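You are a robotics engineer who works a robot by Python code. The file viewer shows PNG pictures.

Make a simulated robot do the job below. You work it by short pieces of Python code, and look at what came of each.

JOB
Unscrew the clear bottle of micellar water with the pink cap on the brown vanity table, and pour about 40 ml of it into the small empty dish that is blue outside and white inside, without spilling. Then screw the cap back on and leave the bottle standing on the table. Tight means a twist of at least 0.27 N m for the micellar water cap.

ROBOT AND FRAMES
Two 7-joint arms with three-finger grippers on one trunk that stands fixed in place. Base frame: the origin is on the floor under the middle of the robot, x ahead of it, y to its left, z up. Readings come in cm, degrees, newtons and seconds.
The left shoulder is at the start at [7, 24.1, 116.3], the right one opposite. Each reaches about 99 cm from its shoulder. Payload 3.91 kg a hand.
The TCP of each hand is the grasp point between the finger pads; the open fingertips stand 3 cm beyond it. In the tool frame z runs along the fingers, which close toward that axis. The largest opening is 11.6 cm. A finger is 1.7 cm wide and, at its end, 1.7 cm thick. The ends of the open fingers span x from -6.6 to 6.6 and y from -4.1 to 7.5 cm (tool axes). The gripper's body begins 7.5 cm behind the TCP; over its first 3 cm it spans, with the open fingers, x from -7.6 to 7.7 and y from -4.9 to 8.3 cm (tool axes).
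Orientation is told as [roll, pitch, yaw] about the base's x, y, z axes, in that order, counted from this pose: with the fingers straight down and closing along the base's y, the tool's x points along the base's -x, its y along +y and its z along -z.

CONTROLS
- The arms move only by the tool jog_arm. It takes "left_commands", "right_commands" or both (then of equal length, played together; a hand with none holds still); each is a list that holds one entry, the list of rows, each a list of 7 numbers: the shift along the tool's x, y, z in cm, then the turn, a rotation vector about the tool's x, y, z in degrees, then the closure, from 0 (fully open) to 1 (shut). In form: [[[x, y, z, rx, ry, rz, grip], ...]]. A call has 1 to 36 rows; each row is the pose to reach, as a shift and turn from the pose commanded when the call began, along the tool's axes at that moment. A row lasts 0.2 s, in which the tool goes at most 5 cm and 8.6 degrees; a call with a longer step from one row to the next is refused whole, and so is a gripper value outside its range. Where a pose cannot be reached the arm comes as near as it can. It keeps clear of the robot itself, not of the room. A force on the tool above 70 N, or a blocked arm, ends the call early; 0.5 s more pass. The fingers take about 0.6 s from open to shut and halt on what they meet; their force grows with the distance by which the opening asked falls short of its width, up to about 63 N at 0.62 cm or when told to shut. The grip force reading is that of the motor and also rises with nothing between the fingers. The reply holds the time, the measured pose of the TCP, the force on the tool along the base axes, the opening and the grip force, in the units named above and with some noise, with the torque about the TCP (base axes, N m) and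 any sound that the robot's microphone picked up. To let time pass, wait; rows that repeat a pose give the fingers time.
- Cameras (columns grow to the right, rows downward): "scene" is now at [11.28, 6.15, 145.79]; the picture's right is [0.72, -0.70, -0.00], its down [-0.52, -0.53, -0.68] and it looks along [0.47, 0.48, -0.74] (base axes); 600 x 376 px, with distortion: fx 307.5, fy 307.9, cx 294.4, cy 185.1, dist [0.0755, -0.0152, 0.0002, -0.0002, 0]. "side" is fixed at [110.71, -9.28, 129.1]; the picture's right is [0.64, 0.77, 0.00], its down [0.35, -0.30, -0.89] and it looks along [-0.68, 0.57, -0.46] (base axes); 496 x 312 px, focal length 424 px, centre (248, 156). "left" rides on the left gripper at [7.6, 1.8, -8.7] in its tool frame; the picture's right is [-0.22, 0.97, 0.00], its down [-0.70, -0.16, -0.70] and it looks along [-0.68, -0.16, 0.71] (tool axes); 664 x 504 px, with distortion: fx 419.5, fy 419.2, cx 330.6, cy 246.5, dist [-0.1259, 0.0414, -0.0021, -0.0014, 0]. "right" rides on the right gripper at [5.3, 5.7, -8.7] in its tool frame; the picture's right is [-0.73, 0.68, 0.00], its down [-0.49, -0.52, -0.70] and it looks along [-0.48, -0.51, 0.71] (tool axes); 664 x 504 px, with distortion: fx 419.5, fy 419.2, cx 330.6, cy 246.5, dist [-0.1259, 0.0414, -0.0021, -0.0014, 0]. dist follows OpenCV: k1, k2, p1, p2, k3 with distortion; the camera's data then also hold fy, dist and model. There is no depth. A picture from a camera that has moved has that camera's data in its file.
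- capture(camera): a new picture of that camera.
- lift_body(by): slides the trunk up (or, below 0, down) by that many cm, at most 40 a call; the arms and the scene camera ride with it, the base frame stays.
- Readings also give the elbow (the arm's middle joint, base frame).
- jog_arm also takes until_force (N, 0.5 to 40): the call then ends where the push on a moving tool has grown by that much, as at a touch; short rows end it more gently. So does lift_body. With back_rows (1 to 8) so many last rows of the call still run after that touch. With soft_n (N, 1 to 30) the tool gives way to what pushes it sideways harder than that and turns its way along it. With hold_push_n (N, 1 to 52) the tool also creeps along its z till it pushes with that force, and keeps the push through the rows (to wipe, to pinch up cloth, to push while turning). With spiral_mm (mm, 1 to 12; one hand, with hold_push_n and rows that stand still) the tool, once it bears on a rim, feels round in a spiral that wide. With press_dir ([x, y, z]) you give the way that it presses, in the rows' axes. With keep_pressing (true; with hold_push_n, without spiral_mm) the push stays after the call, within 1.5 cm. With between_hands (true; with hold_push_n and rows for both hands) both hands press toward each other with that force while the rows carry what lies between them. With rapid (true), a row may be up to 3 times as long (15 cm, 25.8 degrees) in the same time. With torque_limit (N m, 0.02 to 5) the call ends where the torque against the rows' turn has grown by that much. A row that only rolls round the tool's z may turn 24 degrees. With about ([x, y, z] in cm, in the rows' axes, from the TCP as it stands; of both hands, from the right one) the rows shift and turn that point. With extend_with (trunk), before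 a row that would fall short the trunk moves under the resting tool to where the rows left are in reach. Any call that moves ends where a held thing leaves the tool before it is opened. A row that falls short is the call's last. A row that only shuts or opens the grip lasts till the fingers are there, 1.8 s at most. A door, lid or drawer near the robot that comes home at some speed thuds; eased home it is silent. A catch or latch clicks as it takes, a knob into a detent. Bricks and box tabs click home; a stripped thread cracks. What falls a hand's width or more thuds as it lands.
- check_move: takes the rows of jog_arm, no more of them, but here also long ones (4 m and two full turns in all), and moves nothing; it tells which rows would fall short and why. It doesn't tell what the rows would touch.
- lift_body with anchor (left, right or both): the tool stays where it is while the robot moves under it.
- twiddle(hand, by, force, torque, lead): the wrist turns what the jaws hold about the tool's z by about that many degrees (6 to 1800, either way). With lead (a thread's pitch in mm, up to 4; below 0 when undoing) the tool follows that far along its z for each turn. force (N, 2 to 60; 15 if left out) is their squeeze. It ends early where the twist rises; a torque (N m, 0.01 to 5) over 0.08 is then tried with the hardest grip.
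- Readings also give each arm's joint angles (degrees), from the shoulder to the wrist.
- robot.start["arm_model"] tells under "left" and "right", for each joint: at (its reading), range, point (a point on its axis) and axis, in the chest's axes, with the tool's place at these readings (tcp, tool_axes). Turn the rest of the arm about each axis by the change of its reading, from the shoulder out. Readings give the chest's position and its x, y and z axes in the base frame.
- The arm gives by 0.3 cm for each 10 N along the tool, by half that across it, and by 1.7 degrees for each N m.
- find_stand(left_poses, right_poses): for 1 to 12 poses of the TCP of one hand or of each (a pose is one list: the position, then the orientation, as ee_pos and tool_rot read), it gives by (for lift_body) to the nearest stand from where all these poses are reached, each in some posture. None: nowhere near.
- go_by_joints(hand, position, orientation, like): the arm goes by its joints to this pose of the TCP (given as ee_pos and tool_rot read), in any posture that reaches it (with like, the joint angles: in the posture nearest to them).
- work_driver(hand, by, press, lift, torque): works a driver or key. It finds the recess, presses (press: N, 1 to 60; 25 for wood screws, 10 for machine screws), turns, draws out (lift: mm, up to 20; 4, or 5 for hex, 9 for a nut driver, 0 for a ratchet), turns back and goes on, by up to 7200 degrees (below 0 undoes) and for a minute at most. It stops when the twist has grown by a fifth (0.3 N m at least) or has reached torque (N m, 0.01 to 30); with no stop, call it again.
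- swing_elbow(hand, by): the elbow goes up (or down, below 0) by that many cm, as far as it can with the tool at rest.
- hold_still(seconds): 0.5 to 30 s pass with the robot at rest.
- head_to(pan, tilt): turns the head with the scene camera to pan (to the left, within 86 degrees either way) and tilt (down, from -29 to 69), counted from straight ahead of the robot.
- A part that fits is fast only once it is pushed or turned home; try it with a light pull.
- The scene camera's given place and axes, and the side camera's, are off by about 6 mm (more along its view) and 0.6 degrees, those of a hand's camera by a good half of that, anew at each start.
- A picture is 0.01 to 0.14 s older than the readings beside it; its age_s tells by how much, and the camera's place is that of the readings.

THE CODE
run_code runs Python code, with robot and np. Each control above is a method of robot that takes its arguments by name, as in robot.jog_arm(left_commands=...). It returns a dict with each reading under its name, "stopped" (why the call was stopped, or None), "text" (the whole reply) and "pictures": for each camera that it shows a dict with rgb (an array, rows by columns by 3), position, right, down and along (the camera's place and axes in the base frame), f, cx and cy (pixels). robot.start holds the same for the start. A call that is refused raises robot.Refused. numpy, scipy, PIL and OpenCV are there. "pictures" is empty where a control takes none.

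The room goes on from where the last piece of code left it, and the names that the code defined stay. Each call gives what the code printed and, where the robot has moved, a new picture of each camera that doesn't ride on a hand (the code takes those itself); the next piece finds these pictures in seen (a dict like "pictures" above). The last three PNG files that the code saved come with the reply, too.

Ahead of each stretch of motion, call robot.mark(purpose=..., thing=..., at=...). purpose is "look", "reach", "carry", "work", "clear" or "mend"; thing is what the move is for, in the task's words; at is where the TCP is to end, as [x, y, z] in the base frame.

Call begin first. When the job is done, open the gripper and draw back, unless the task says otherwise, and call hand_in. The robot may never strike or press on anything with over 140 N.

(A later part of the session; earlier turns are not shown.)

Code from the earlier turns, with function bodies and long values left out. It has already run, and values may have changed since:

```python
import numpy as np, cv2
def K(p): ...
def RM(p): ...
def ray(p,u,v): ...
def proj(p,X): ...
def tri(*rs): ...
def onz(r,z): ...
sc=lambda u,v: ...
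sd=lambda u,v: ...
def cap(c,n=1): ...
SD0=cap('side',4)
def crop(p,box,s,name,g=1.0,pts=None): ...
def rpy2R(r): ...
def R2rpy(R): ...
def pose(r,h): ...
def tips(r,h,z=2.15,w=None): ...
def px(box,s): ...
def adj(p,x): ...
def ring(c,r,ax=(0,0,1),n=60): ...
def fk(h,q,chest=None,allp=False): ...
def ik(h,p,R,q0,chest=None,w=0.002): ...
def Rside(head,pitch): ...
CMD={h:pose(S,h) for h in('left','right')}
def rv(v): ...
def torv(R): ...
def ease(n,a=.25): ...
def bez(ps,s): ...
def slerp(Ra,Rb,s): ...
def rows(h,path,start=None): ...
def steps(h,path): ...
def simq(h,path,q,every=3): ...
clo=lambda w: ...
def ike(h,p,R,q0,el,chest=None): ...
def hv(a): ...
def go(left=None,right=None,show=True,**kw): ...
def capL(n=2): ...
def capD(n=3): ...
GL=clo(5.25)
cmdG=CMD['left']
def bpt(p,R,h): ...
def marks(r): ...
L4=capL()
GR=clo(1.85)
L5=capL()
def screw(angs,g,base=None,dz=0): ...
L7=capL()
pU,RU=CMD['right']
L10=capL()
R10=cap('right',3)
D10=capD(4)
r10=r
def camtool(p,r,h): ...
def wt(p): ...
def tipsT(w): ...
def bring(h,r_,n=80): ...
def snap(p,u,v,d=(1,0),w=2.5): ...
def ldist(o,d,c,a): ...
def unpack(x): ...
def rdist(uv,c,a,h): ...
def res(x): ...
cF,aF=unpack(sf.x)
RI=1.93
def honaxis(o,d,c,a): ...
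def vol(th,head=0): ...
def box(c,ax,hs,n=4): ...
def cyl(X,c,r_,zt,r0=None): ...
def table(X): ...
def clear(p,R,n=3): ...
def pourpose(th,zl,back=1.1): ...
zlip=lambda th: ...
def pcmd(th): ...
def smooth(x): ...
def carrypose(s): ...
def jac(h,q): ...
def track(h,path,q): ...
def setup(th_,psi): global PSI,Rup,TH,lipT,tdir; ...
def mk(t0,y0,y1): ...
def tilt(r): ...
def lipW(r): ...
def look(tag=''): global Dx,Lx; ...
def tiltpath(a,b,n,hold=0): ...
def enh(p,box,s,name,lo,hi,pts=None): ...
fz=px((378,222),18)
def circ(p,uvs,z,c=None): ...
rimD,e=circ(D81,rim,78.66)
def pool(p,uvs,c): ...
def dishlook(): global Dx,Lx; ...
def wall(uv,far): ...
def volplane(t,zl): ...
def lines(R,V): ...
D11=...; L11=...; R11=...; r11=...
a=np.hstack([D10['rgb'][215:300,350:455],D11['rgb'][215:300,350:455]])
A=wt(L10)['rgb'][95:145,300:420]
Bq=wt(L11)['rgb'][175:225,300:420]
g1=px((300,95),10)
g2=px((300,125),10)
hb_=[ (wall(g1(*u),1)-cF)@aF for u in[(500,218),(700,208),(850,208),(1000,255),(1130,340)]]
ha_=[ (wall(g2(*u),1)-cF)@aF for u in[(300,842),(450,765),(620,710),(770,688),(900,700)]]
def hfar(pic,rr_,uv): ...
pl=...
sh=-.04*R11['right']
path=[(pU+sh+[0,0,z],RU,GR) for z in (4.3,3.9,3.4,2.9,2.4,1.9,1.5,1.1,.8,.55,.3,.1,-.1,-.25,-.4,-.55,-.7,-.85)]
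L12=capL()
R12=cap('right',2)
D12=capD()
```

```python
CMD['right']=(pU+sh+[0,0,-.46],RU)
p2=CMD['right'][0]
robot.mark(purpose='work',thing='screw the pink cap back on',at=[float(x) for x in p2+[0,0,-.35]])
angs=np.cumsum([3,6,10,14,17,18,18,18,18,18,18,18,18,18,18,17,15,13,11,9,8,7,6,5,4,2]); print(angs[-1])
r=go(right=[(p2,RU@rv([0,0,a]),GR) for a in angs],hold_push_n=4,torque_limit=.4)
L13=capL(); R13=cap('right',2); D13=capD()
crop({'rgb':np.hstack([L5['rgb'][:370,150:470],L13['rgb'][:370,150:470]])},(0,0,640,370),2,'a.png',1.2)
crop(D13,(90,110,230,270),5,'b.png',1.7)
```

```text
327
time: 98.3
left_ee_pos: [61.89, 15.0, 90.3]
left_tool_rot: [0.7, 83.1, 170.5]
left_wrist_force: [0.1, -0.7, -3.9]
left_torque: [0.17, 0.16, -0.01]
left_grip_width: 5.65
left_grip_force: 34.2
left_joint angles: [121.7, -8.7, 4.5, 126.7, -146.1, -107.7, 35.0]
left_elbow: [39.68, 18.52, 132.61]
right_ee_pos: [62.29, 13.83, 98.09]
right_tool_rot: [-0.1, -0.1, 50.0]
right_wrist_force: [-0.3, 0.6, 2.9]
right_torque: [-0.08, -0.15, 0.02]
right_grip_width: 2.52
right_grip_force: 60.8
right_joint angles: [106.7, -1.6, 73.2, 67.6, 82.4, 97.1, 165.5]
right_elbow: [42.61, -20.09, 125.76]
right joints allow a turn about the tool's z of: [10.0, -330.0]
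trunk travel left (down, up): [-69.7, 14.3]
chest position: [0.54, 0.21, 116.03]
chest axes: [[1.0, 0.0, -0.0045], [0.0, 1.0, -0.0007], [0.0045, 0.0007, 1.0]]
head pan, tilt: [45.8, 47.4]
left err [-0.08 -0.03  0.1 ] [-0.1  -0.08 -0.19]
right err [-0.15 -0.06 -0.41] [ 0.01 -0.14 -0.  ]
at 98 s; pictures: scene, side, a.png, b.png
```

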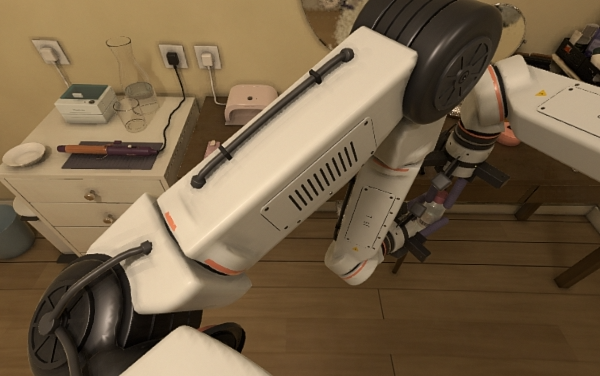

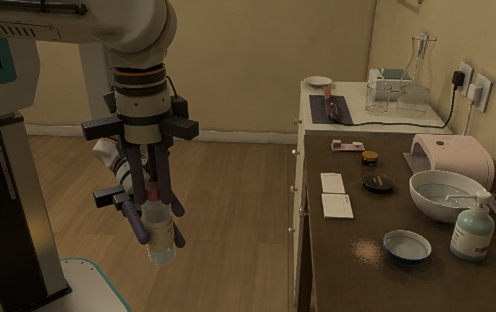

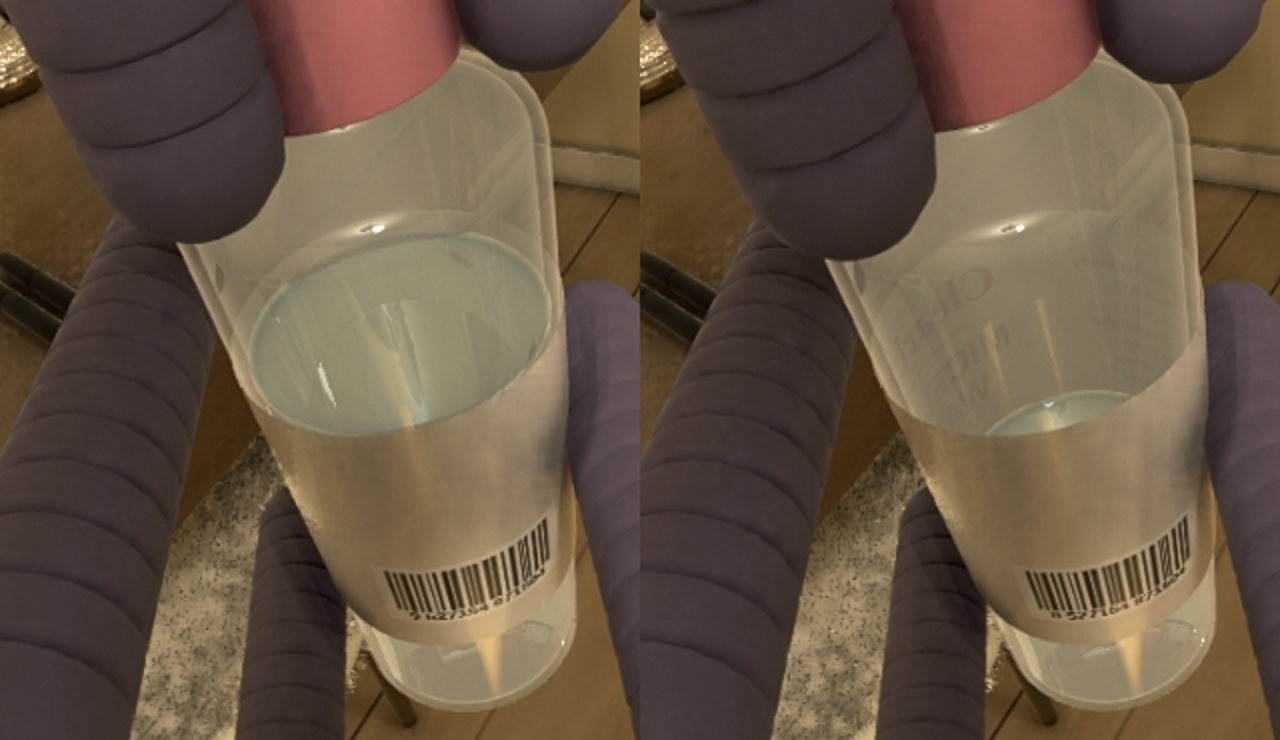

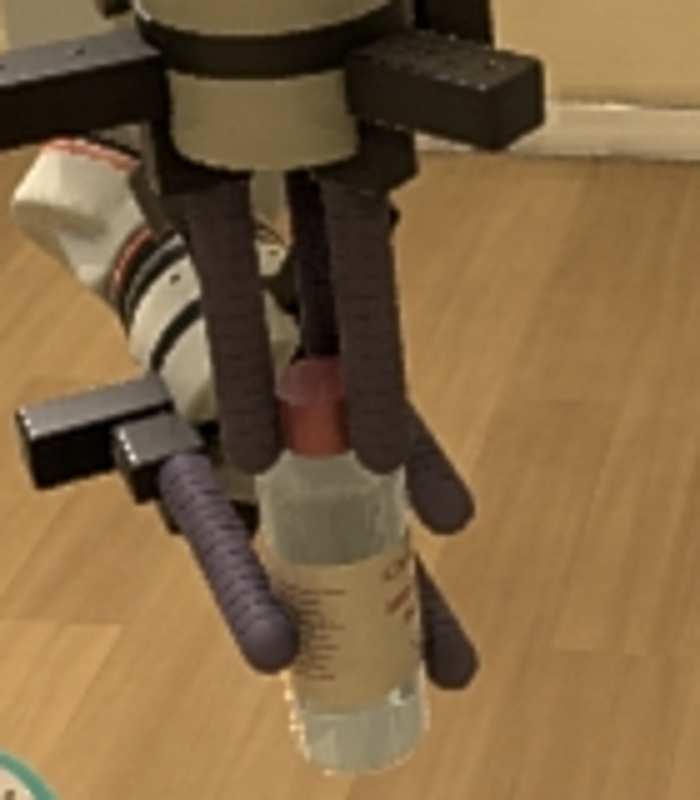

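```python
R3=RU@rv([0,0,327]); CMD['right']=(p2+[0,0,-.45],R3); p3=CMD['right'][0]+[0,0,.2]
R4_=R3@rv([0,0,-110])
path=[(CMD['right'][0]+[0,0,.1],R3,clo(3.5))]+[(p3,R3@rv([0,0,-a]),clo(3.5)) for a in 110*ease(8,.3)]+[(p3,R4_,g) for g in(clo(2.8),GR,GR)]
robot.mark(purpose='work',thing='tighten the pink cap',at=[float(x) for x in p3])
r=go(right=path)
if not r['stopped'] and r['right_grip_force']>40:
    angs=np.cumsum([2,4]+[4]*4+[2.5]*30)
    r=go(right=[(p3+[0,0,-a/360*.39],R4_@rv([0,0,a]),GR) for a in angs],torque_limit=.42)
    print('turned',torv(R4_.T@pose(r,'right')[1]))
L14=capL(); D14=capD()
crop({'rgb':np.hstack([L4['rgb'][:370,150:470],L14['rgb'][:370,150:470]])},(0,0,640,370),2,'a.png',1.2)
```

```text
time: 101.6
left_ee_pos: [61.92, 15.01, 90.34]
left_tool_rot: [1.0, 83.5, 171.0]
left_wrist_force: [0.1, 0.7, -1.0]
left_mean force: [-0.69, 0.06, -0.78]
left_torque: [0.06, -0.13, 0.04]
left_grip_width: 5.61
left_grip_force: 34.8
left_joint angles: [121.6, -8.5, 4.6, 126.6, -145.9, -108.1, 35.1]
left_elbow: [39.68, 18.26, 132.38]
right_ee_pos: [62.3, 13.79, 98.18]
right_tool_rot: [0.0, 0.2, 160.1]
right_wrist_force: [0.1, 0.7, 0.3]
right_mean force: [0.19, 0.16, 0.2]
right_torque: [-0.06, 0.08, 0.01]
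right_grip_width: 2.52
right_grip_force: 61.9
right_joint angles: [107.9, -1.9, 71.5, 67.6, 84.7, 95.8, 55.5]
right_elbow: [42.27, -20.04, 126.33]
right joints allow a turn about the tool's z of: [120.0, -220.0]
trunk travel left (down, up): [-69.7, 14.3]
chest position: [0.55, 0.22, 116.03]
chest axes: [[1.0, 0.0, -0.0046], [0.0, 1.0, -0.0008], [0.0046, 0.0008, 1.0]]
head pan, tilt: [45.8, 47.4]
left err [-0.05 -0.02  0.14] [-0.2  -0.47  0.01]
right err [-0.14 -0.1  -0.07] [-0.07 -0.19  0.1 ]
time: 104.5
left_ee_pos: [61.93, 15.01, 90.3]
left_tool_rot: [3.5, 83.3, 172.7]
left_wrist_force: [1.2, 1.7, -1.3]
left_torque: [0.01, 0.0, -0.1]
left_grip_width: 5.61
left_grip_force: 35.1
left_joint angles: [121.6, -8.5, 4.2, 126.6, -147.0, -107.9, 35.6]
left_elbow: [39.68, 18.26, 132.38]
right_ee_pos: [62.5, 13.93, 98.12]
right_tool_rot: [0.2, 0.2, 134.8]
right_wrist_force: [-0.7, 0.0, 0.9]
right_torque: [0.01, 0.05, 0.14]
right_grip_width: 2.52
right_grip_force: 61.5
right_joint angles: [107.5, -2.1, 71.9, 67.1, 84.0, 96.7, 80.2]
right_elbow: [42.42, -19.54, 126.11]
right joints allow a turn about the tool's z of: [90.0, -250.0]
trunk travel left (down, up): [-69.7, 14.3]
chest position: [0.56, 0.21, 116.03]
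chest axes: [[1.0, 0.0, -0.0046], [0.0, 1.0, -0.0007], [0.0046, 0.0007, 1.0]]
head pan, tilt: [45.8, 47.4]
stopped in row 9 (right hand): the torque grew by the amount asked; the commanded pose is now the measured one
left err [-0.04 -0.02  0.1 ] [-0.46 -0.23 -0.78]
right err [0. 0. 0.] [0. 0. 0.]
turned [-0.24  0.15 25.2 ]
at 104 s; pictures: scene, side, a.png
```

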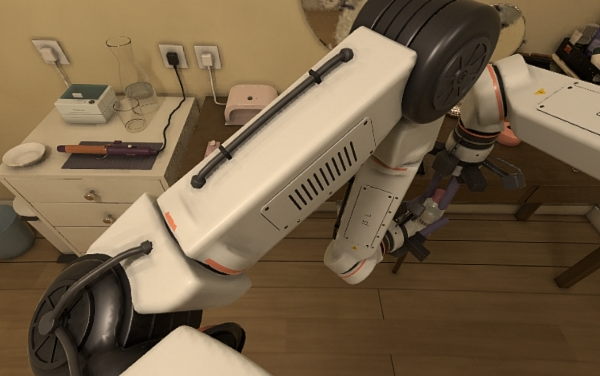

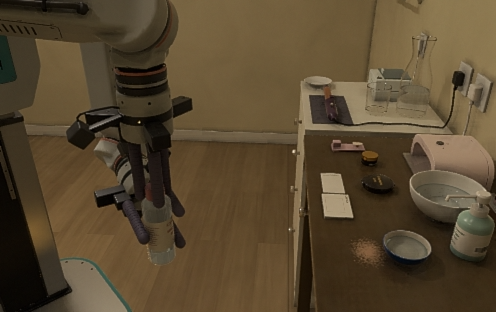

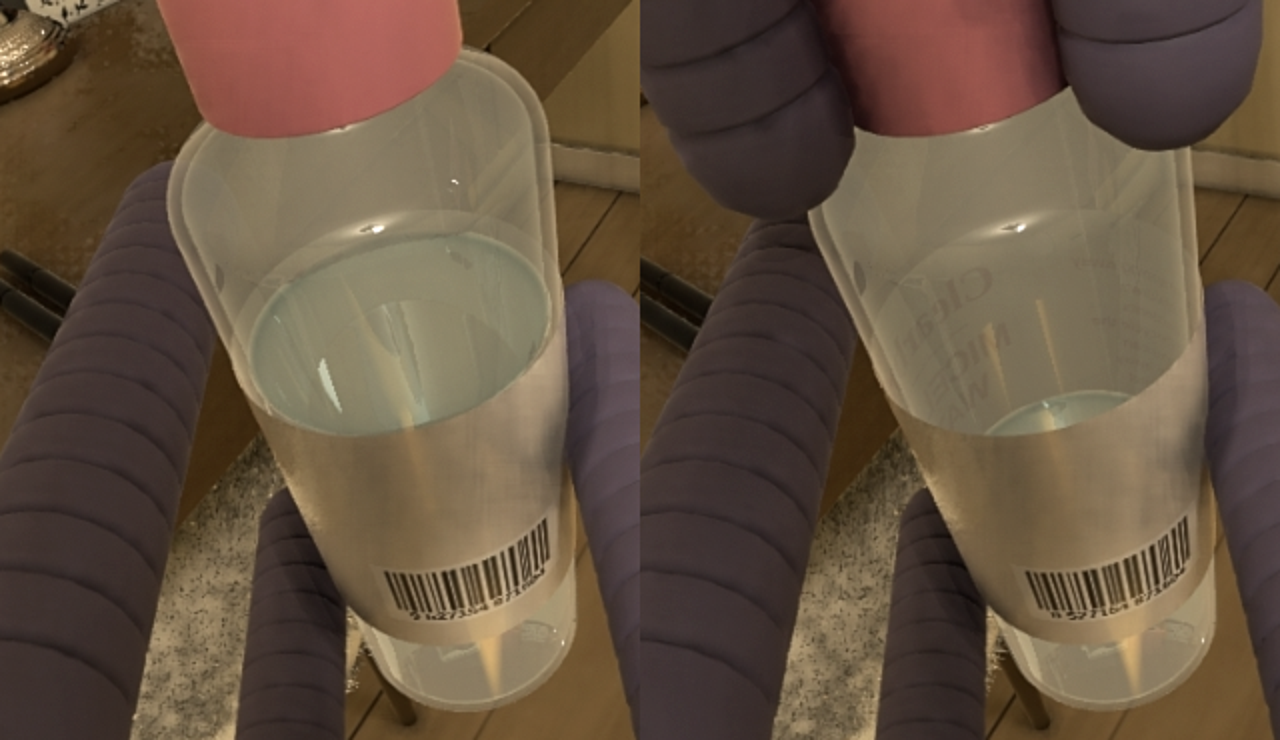

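```python
p4,R5_=CMD['right']
r=go(right=[(p4,R5_@rv([0,0,a]),GR) for a in (.5,1.0,1.5,1.5,1.5)])
L15=capL()
crop({'rgb':np.hstack([L4['rgb'][:370,150:470],L15['rgb'][:370,150:470]])},(0,0,640,370),2,'a.png',1.2)
```

```text
time: 105.5
left_ee_pos: [62.03, 14.88, 90.41]
left_tool_rot: [3.4, 83.2, 172.3]
left_wrist_force: [1.8, 0.1, -1.1]
left_mean force: [0.33, -0.18, -1.19]
left_torque: [0.06, 0.05, -0.4]
left_grip_width: 5.61
left_grip_force: 35.4
left_joint angles: [121.6, -8.5, 3.9, 126.6, -147.6, -107.8, 35.7]
left_elbow: [39.68, 18.26, 132.38]
right_ee_pos: [62.49, 13.93, 98.11]
right_tool_rot: [0.2, 0.0, 134.2]
right_wrist_force: [0.0, 1.3, -0.3]
right_mean force: [-0.6, -0.03, 0.0]
right_torque: [-0.03, -0.04, 0.39]
right_grip_width: 2.52
right_grip_force: 61.6
right_joint angles: [107.5, -2.1, 71.9, 67.0, 84.0, 96.8, 80.9]
right_elbow: [42.68, -19.73, 126.01]
right joints allow a turn about the tool's z of: [90.0, -250.0]
trunk travel left (down, up): [-69.7, 14.3]
chest position: [0.55, 0.21, 116.03]
chest axes: [[1.0, 0.0, -0.0046], [0.0, 1.0, -0.0007], [0.0046, 0.0007, 1.0]]
head pan, tilt: [45.8, 47.4]
left err [ 0.06 -0.15  0.21] [-0.43 -0.13 -1.08]
right err [-0.01  0.   -0.01] [0.14 0.15 0.9 ]
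at 106 s; pictures: scene, side, a.png
```

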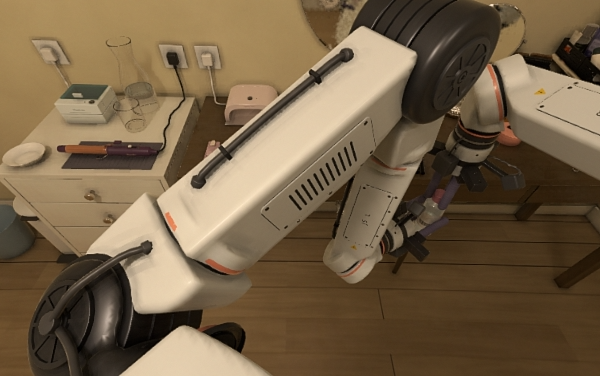

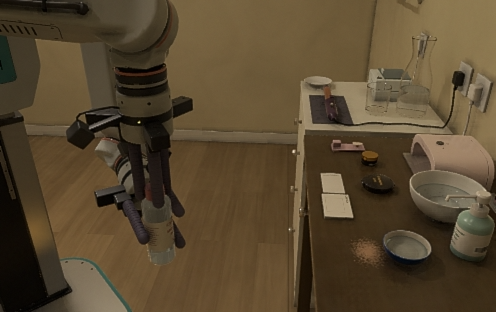

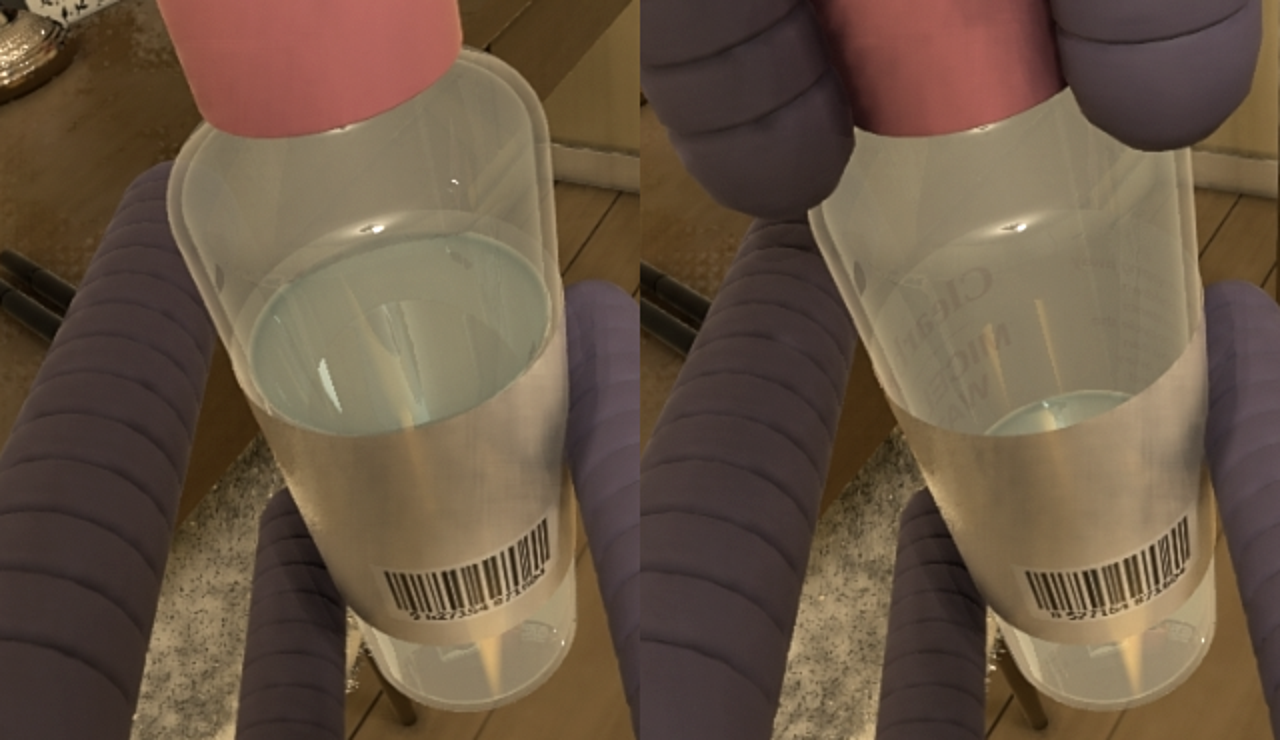

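```python
pr0,Qr=CMD['right']; p0,Q=CMD['left']
pRend=np.array([56,2,109.])
pathR=[(pr0,Qr,clo(3.3)),(pr0,Qr,clo(4.0))]
for s in ease(18,.3): pathR.append((bez([pr0,pr0+[0,0,12],pr0+[0,-2,11],pRend],s),Qr,clo(4+7.6*smooth((s-.35)/.65))))
pathR+=[pathR[-1]]*16
pS=cmdG[0]+[-.2,-.2,1.2]; RS=cmdG[1]
pathL=[(p0,Q,GL)]*7+[(bez([p0,p0+[4,18,0],pS+[-1,-1,8],pS],s),slerp(Q,RS,smooth(s/.9)),GL) for s in ease(29,.3)]
st=(steps('left',pathL),steps('right',pathR)); cl=min(min(clear(p_+[0,-.1,.25],R_,1)) for p_,R_,g in pathL)
ck=robot.check_move(left_commands=rows('left',pathL),right_commands=rows('right',pathR))['text']; print(st,cl,ck,[round(x[0][2],1) for x in pathR[:10]])
if cl[0]>.9 and 'every row' in ck:
    robot.mark(purpose='carry',thing='capped bottle of micellar water, back to its place on the table',at=[float(x) for x in pS-[0,0,1.2]])
    r=go(left=pathL,right=pathR)
    L16=capL(); D16=capD()
    crop(L16,(0,0,664,504),1,'a.png',1.2); crop(D16,(230,160,450,300),5,'b.png',1.7)
```

```text
((np.float64(2.3716853491492884), np.float64(4.511063171815037)), (np.float64(2.004485934177589), np.float64(0.0))) (1.3, 'bottle', 'table') every row is in reach [np.float64(98.1), np.float64(98.1), np.float64(98.2), np.float64(98.7), np.float64(99.9), np.float64(101.6), np.float64(103.5), np.float64(105.1), np.float64(106.4), np.float64(107.4)]
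time: 113.5
left_ee_pos: [77.17, 44.73, 82.9]
left_tool_rot: [2.9, 82.7, -132.9]
left_wrist_force: [-0.8, 0.4, -1.7]
left_torque: [-0.01, 0.01, 0.0]
left_grip_width: 5.61
left_grip_force: 34.2
left_joint angles: [102.6, 0.5, -6.4, 81.5, -112.4, -74.9, 10.6]
left_elbow: [43.8, 24.62, 120.96]
right_ee_pos: [55.86, 2.06, 108.94]
right_tool_rot: [0.1, 0.3, 133.3]
right_wrist_force: [-0.2, -0.1, 0.6]
right_torque: [0.01, 0.04, -0.03]
right_grip_width: 11.61
right_grip_force: 0.0
right_joint angles: [120.2, 19.4, 75.4, 93.4, 85.6, 102.7, 83.9]
right_elbow: [38.86, -33.63, 133.31]
left joints allow a turn about the tool's z of: [190.0, -210.0]
right joints allow a turn about the tool's z of: [90.0, -250.0]
trunk travel left (down, up): [-69.7, 14.3]
chest position: [0.61, 0.17, 116.18]
chest axes: [[1.0, 0.0, -0.0049], [0.0, 1.0, -0.0006], [0.0049, 0.0006, 1.0]]
head pan, tilt: [45.8, 47.4]
left err [ 0.4  -0.41  0.08] [-0.47 -0.05 -0.78]
right err [-0.14  0.06 -0.06] [-0.   -0.13  0.  ]
at 114 s; pictures: scene, side, a.png, b.png
```

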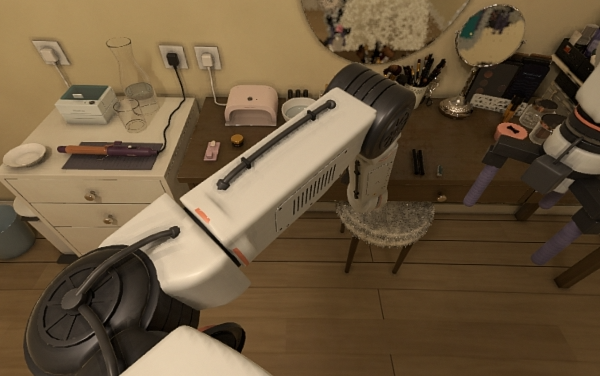

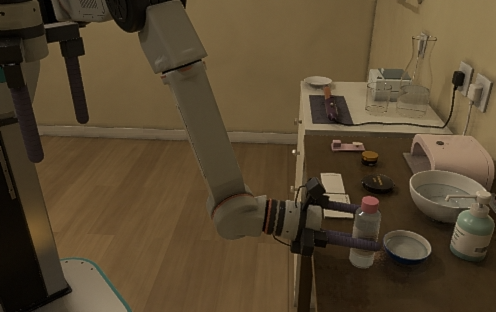

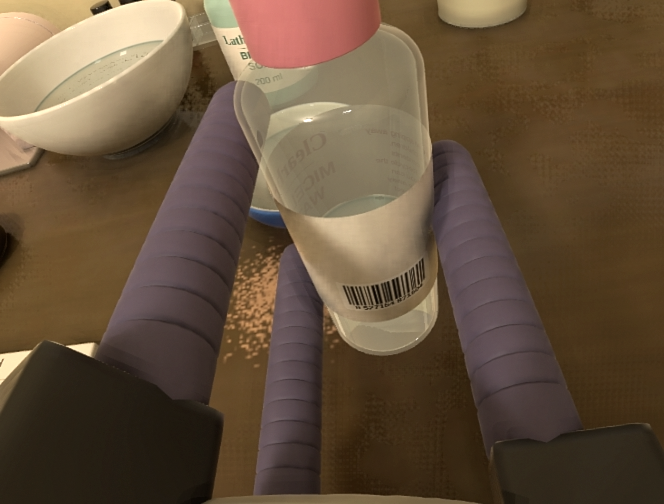

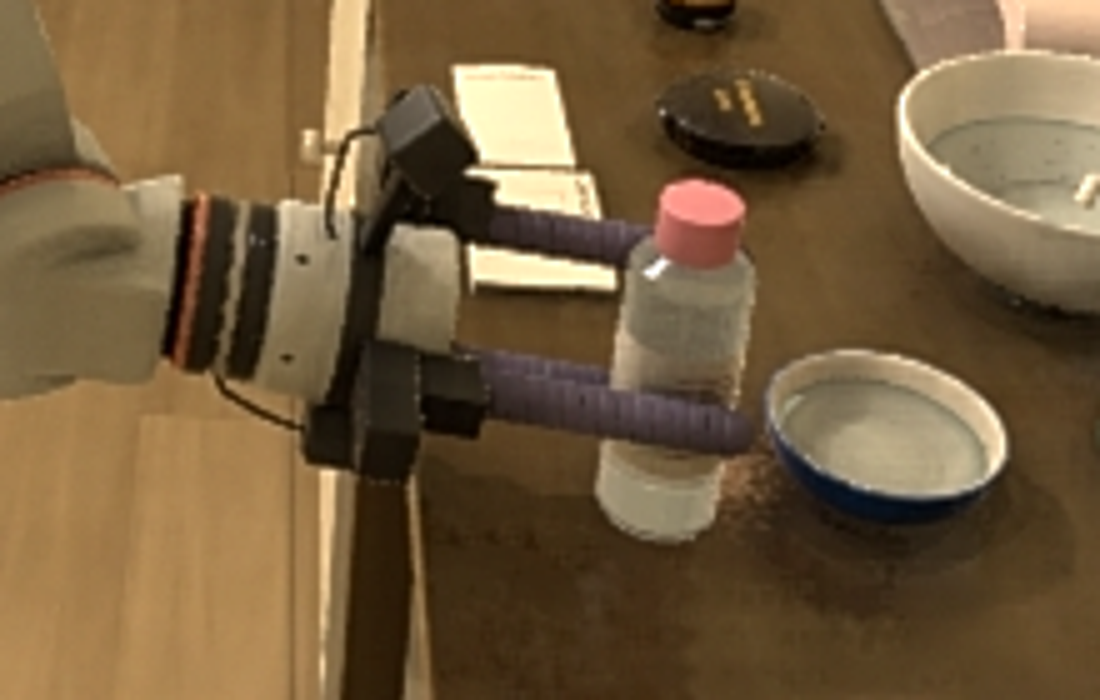

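```python
p0,Q=CMD['left']; Q2=rv([.3,0.05,0])@Q
r=go(left=[(p0-[0,0,z],Q2,GL) for z in (.25,.5,.7,.85,1.0,1.1,1.2,1.3,1.4,1.5)],until_force=3)
D17=capD(); crop(D17,(230,160,450,300),5,'b.png',1.7)
```

```text
time: 115.8
left_ee_pos: [77.27, 44.82, 81.81]
left_tool_rot: [2.1, 83.2, -133.7]
left_wrist_force: [-0.1, 0.3, 2.1]
left_torque: [0.03, 0.05, -0.01]
left_grip_width: 5.61
left_grip_force: 34.1
left_joint angles: [100.7, 0.3, -6.6, 79.8, -112.0, -75.4, 10.9]
left_elbow: [43.9, 24.65, 119.9]
right_ee_pos: [55.84, 2.06, 108.93]
right_tool_rot: [0.1, 0.3, 133.3]
right_wrist_force: [-0.3, 0.3, -0.8]
right_torque: [-0.02, 0.01, -0.01]
right_grip_width: 11.61
right_grip_force: 0.1
right_joint angles: [120.2, 19.4, 75.4, 93.4, 85.6, 102.7, 83.9]
right_elbow: [38.86, -33.63, 133.31]
left joints allow a turn about the tool's z of: [190.0, -200.0]
trunk travel left (down, up): [-69.9, 14.1]
chest position: [0.57, 0.15, 116.18]
chest axes: [[1.0, 0.0001, -0.0046], [-0.0001, 1.0, -0.0005], [0.0046, 0.0005, 1.0]]
head pan, tilt: [45.8, 47.4]
stopped in row 9 (left hand): the force on the tool changed by as much as was asked; the commanded pose now lies on the row's line, as far along as the tool got
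left err [0. 0. 0.] [0. 0. 0.]
right err [-0.16  0.06 -0.07] [-0.   -0.13  0.  ]
at 116 s; pictures: scene, side, b.png
```

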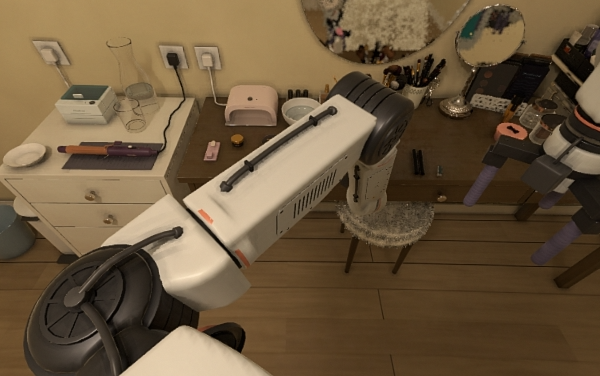

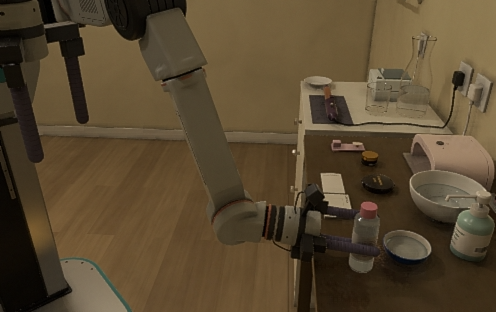

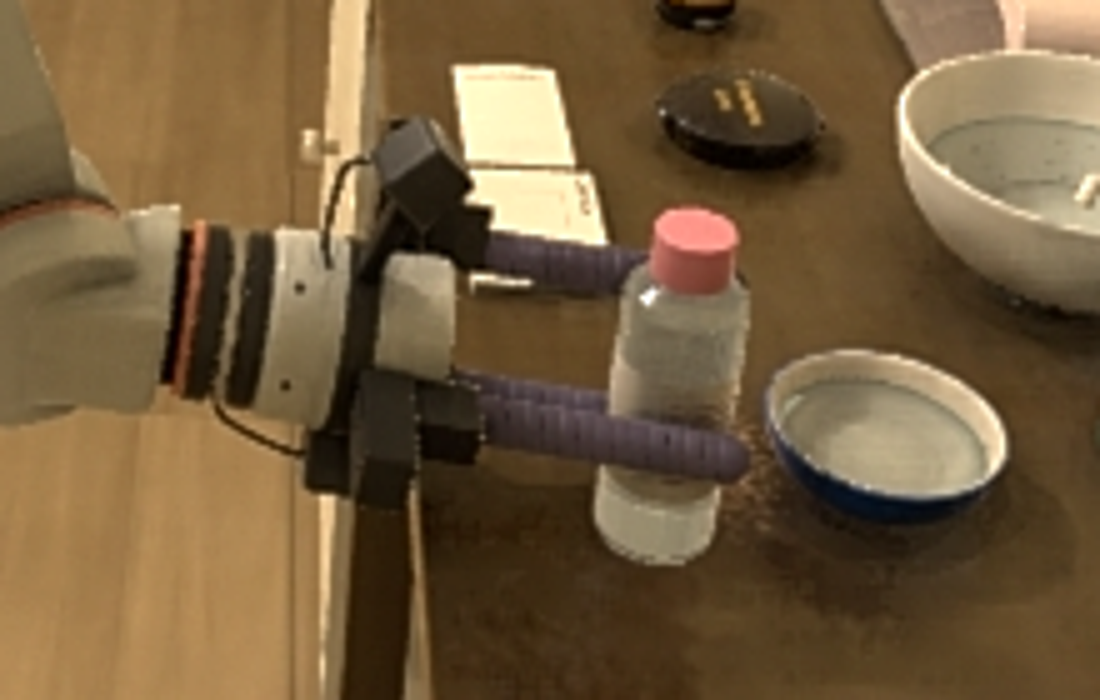

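```python
p0,Q=CMD['left']; y=Q[:,1]; z=Q[:,2]
pE=p0-.22*y-17*z+[0,0,5]
robot.mark(purpose='clear',thing='bottle of micellar water',at=[float(x) for x in pE])
path=[(p0,Q,clo(5.75)),(p0,Q,clo(6.3)),(p0-.05*y+[0,0,.05],Q,clo(7.1)),(p0-.15*y+[0,0,.1],Q,clo(7.9)),(p0-.22*y+[0,0,.15],Q,clo(7.9))]
ps=path[-1][0]
for s in ease(14,.4): path.append((bez([ps,ps-7*z,ps-13*z,pE],s),Q,clo(7.9+3.7*smooth((s-.6)/.4))))
r=go(left=path)
L18=capL(); D18=capD(6)
crop(L18,(0,0,664,504),2,'a.png',1.2)
crop({'rgb':np.hstack([SD0['rgb'][125:300,300:496],D18['rgb'][125:300,300:496]])},(0,0,392,175),4,'b.png',1.7)
```

```text
time: 120.3
left_ee_pos: [64.91, 33.14, 88.82]
left_tool_rot: [1.3, 83.1, -134.6]
left_wrist_force: [0.0, -0.3, 0.2]
left_torque: [-0.03, -0.01, -0.02]
left_grip_width: 11.53
left_grip_force: 0.0
left_joint angles: [117.5, -10.3, 2.6, 110.7, -97.1, -92.9, 24.3]
left_elbow: [41.0, 17.13, 129.97]
right_ee_pos: [55.86, 2.01, 108.93]
right_tool_rot: [0.1, 0.3, 133.3]
right_wrist_force: [-0.5, 1.0, 0.5]
right_torque: [0.02, 0.03, 0.0]
right_grip_width: 11.61
right_grip_force: 0.0
right_joint angles: [120.1, 19.4, 75.3, 93.3, 85.6, 102.7, 83.9]
right_elbow: [38.86, -33.63, 133.31]
left joints allow a turn about the tool's z of: [190.0, -150.0]
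trunk travel left (down, up): [-69.9, 14.1]
chest position: [0.68, 0.07, 116.18]
chest axes: [[1.0, 0.0, -0.0045], [0.0, 1.0, -0.0001], [0.0045, 0.0001, 1.0]]
head pan, tilt: [45.8, 47.4]
left err [-0.1  -0.07 -0.  ] [-0.01  0.14 -0.11]
right err [-0.14  0.01 -0.07] [-0.   -0.13  0.  ]
at 120 s; pictures: scene, side, a.png, b.png
```

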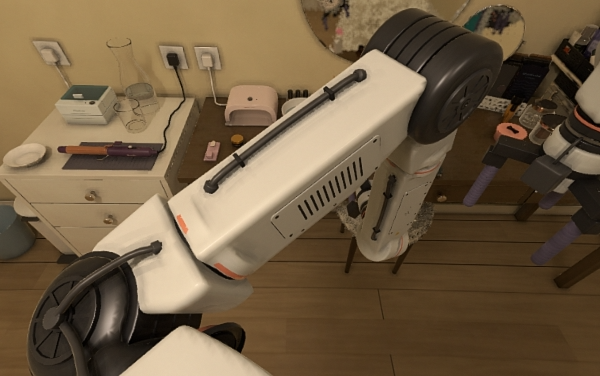

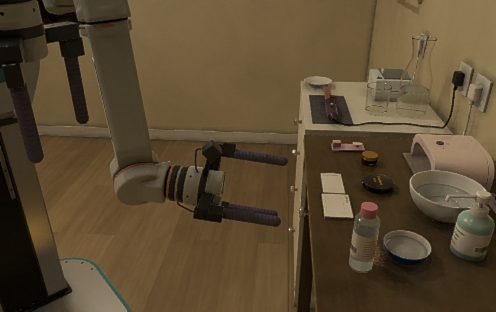

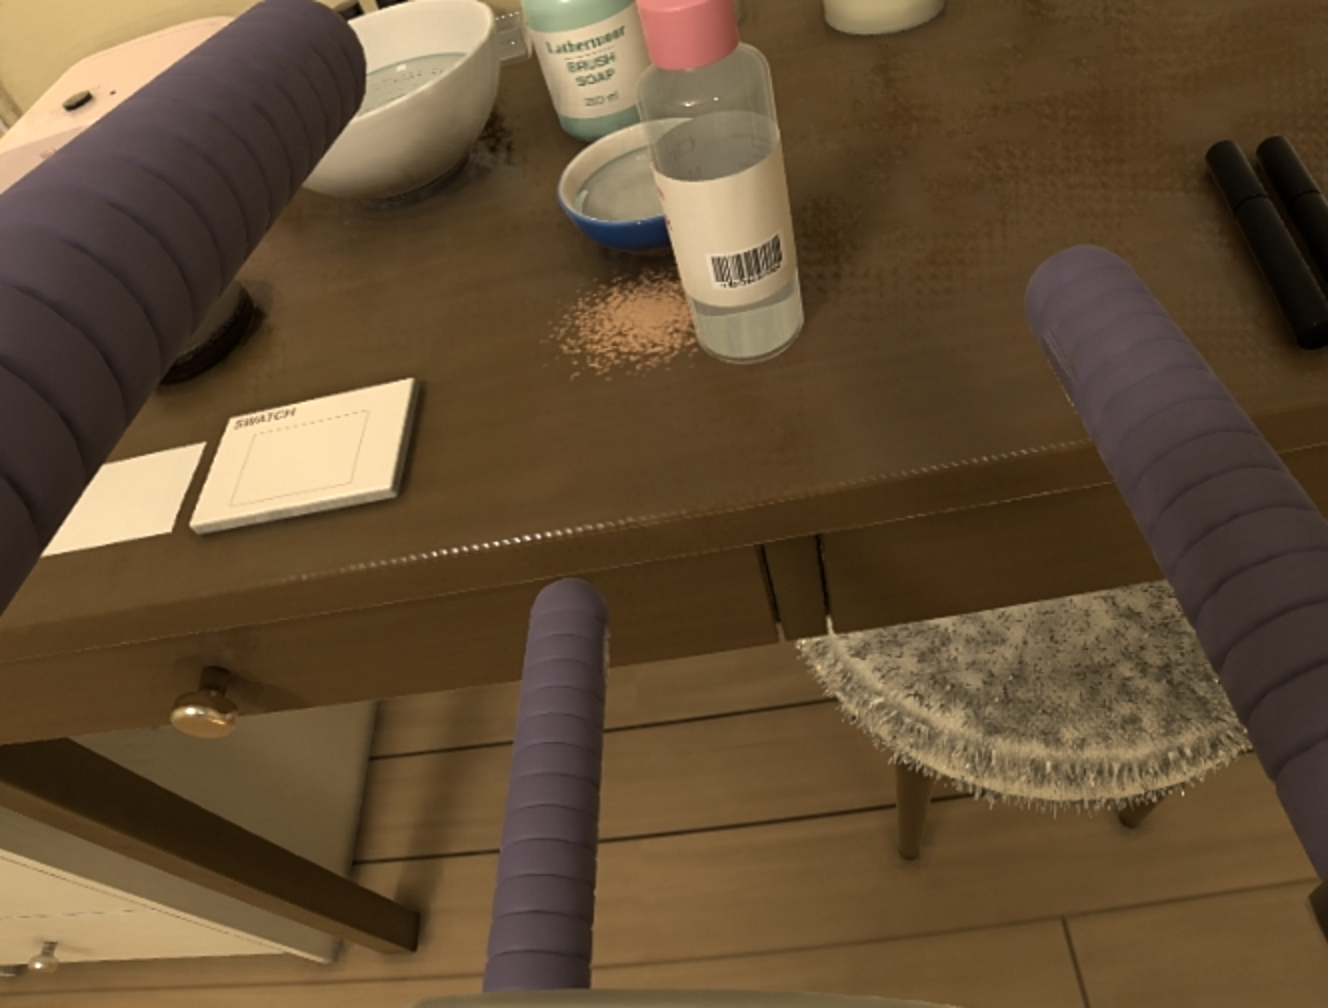

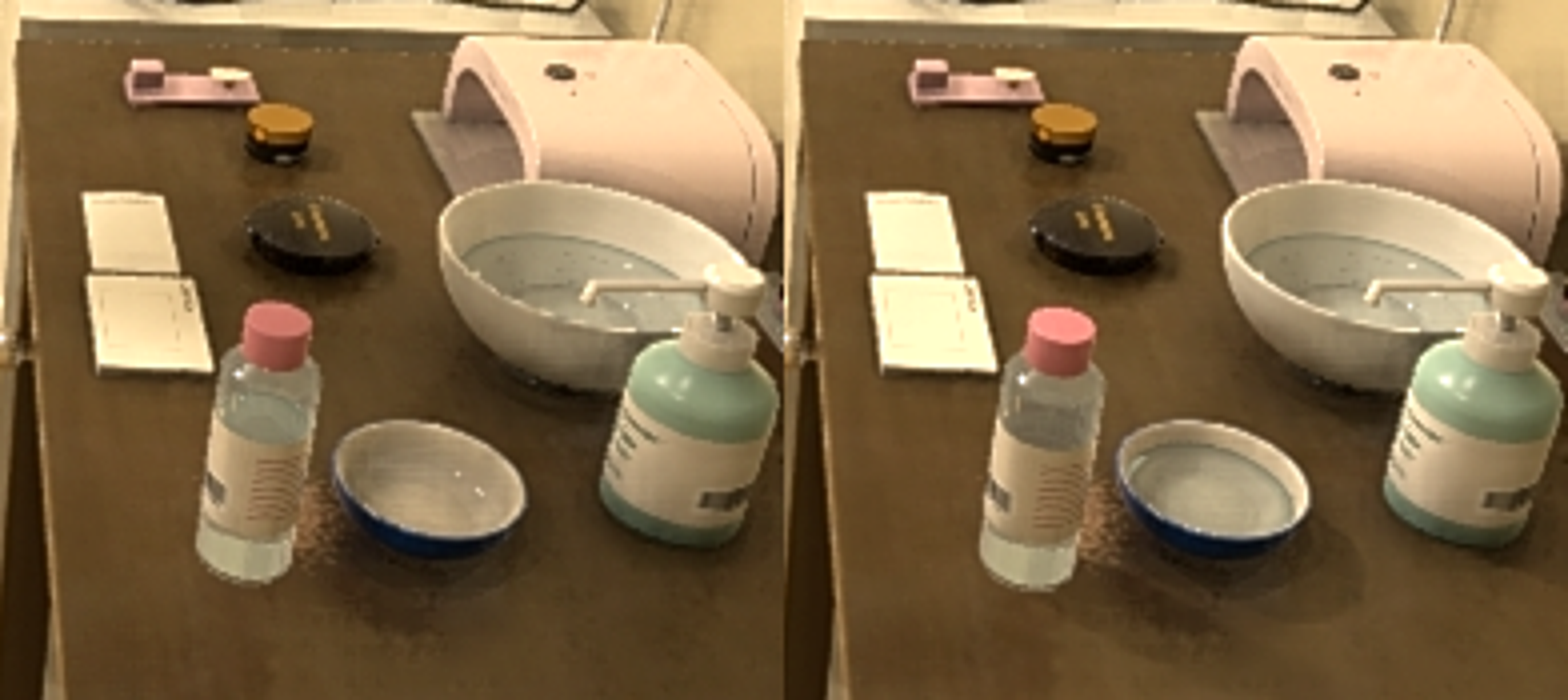

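Request:
hand_in()

```text
Handed in.
```

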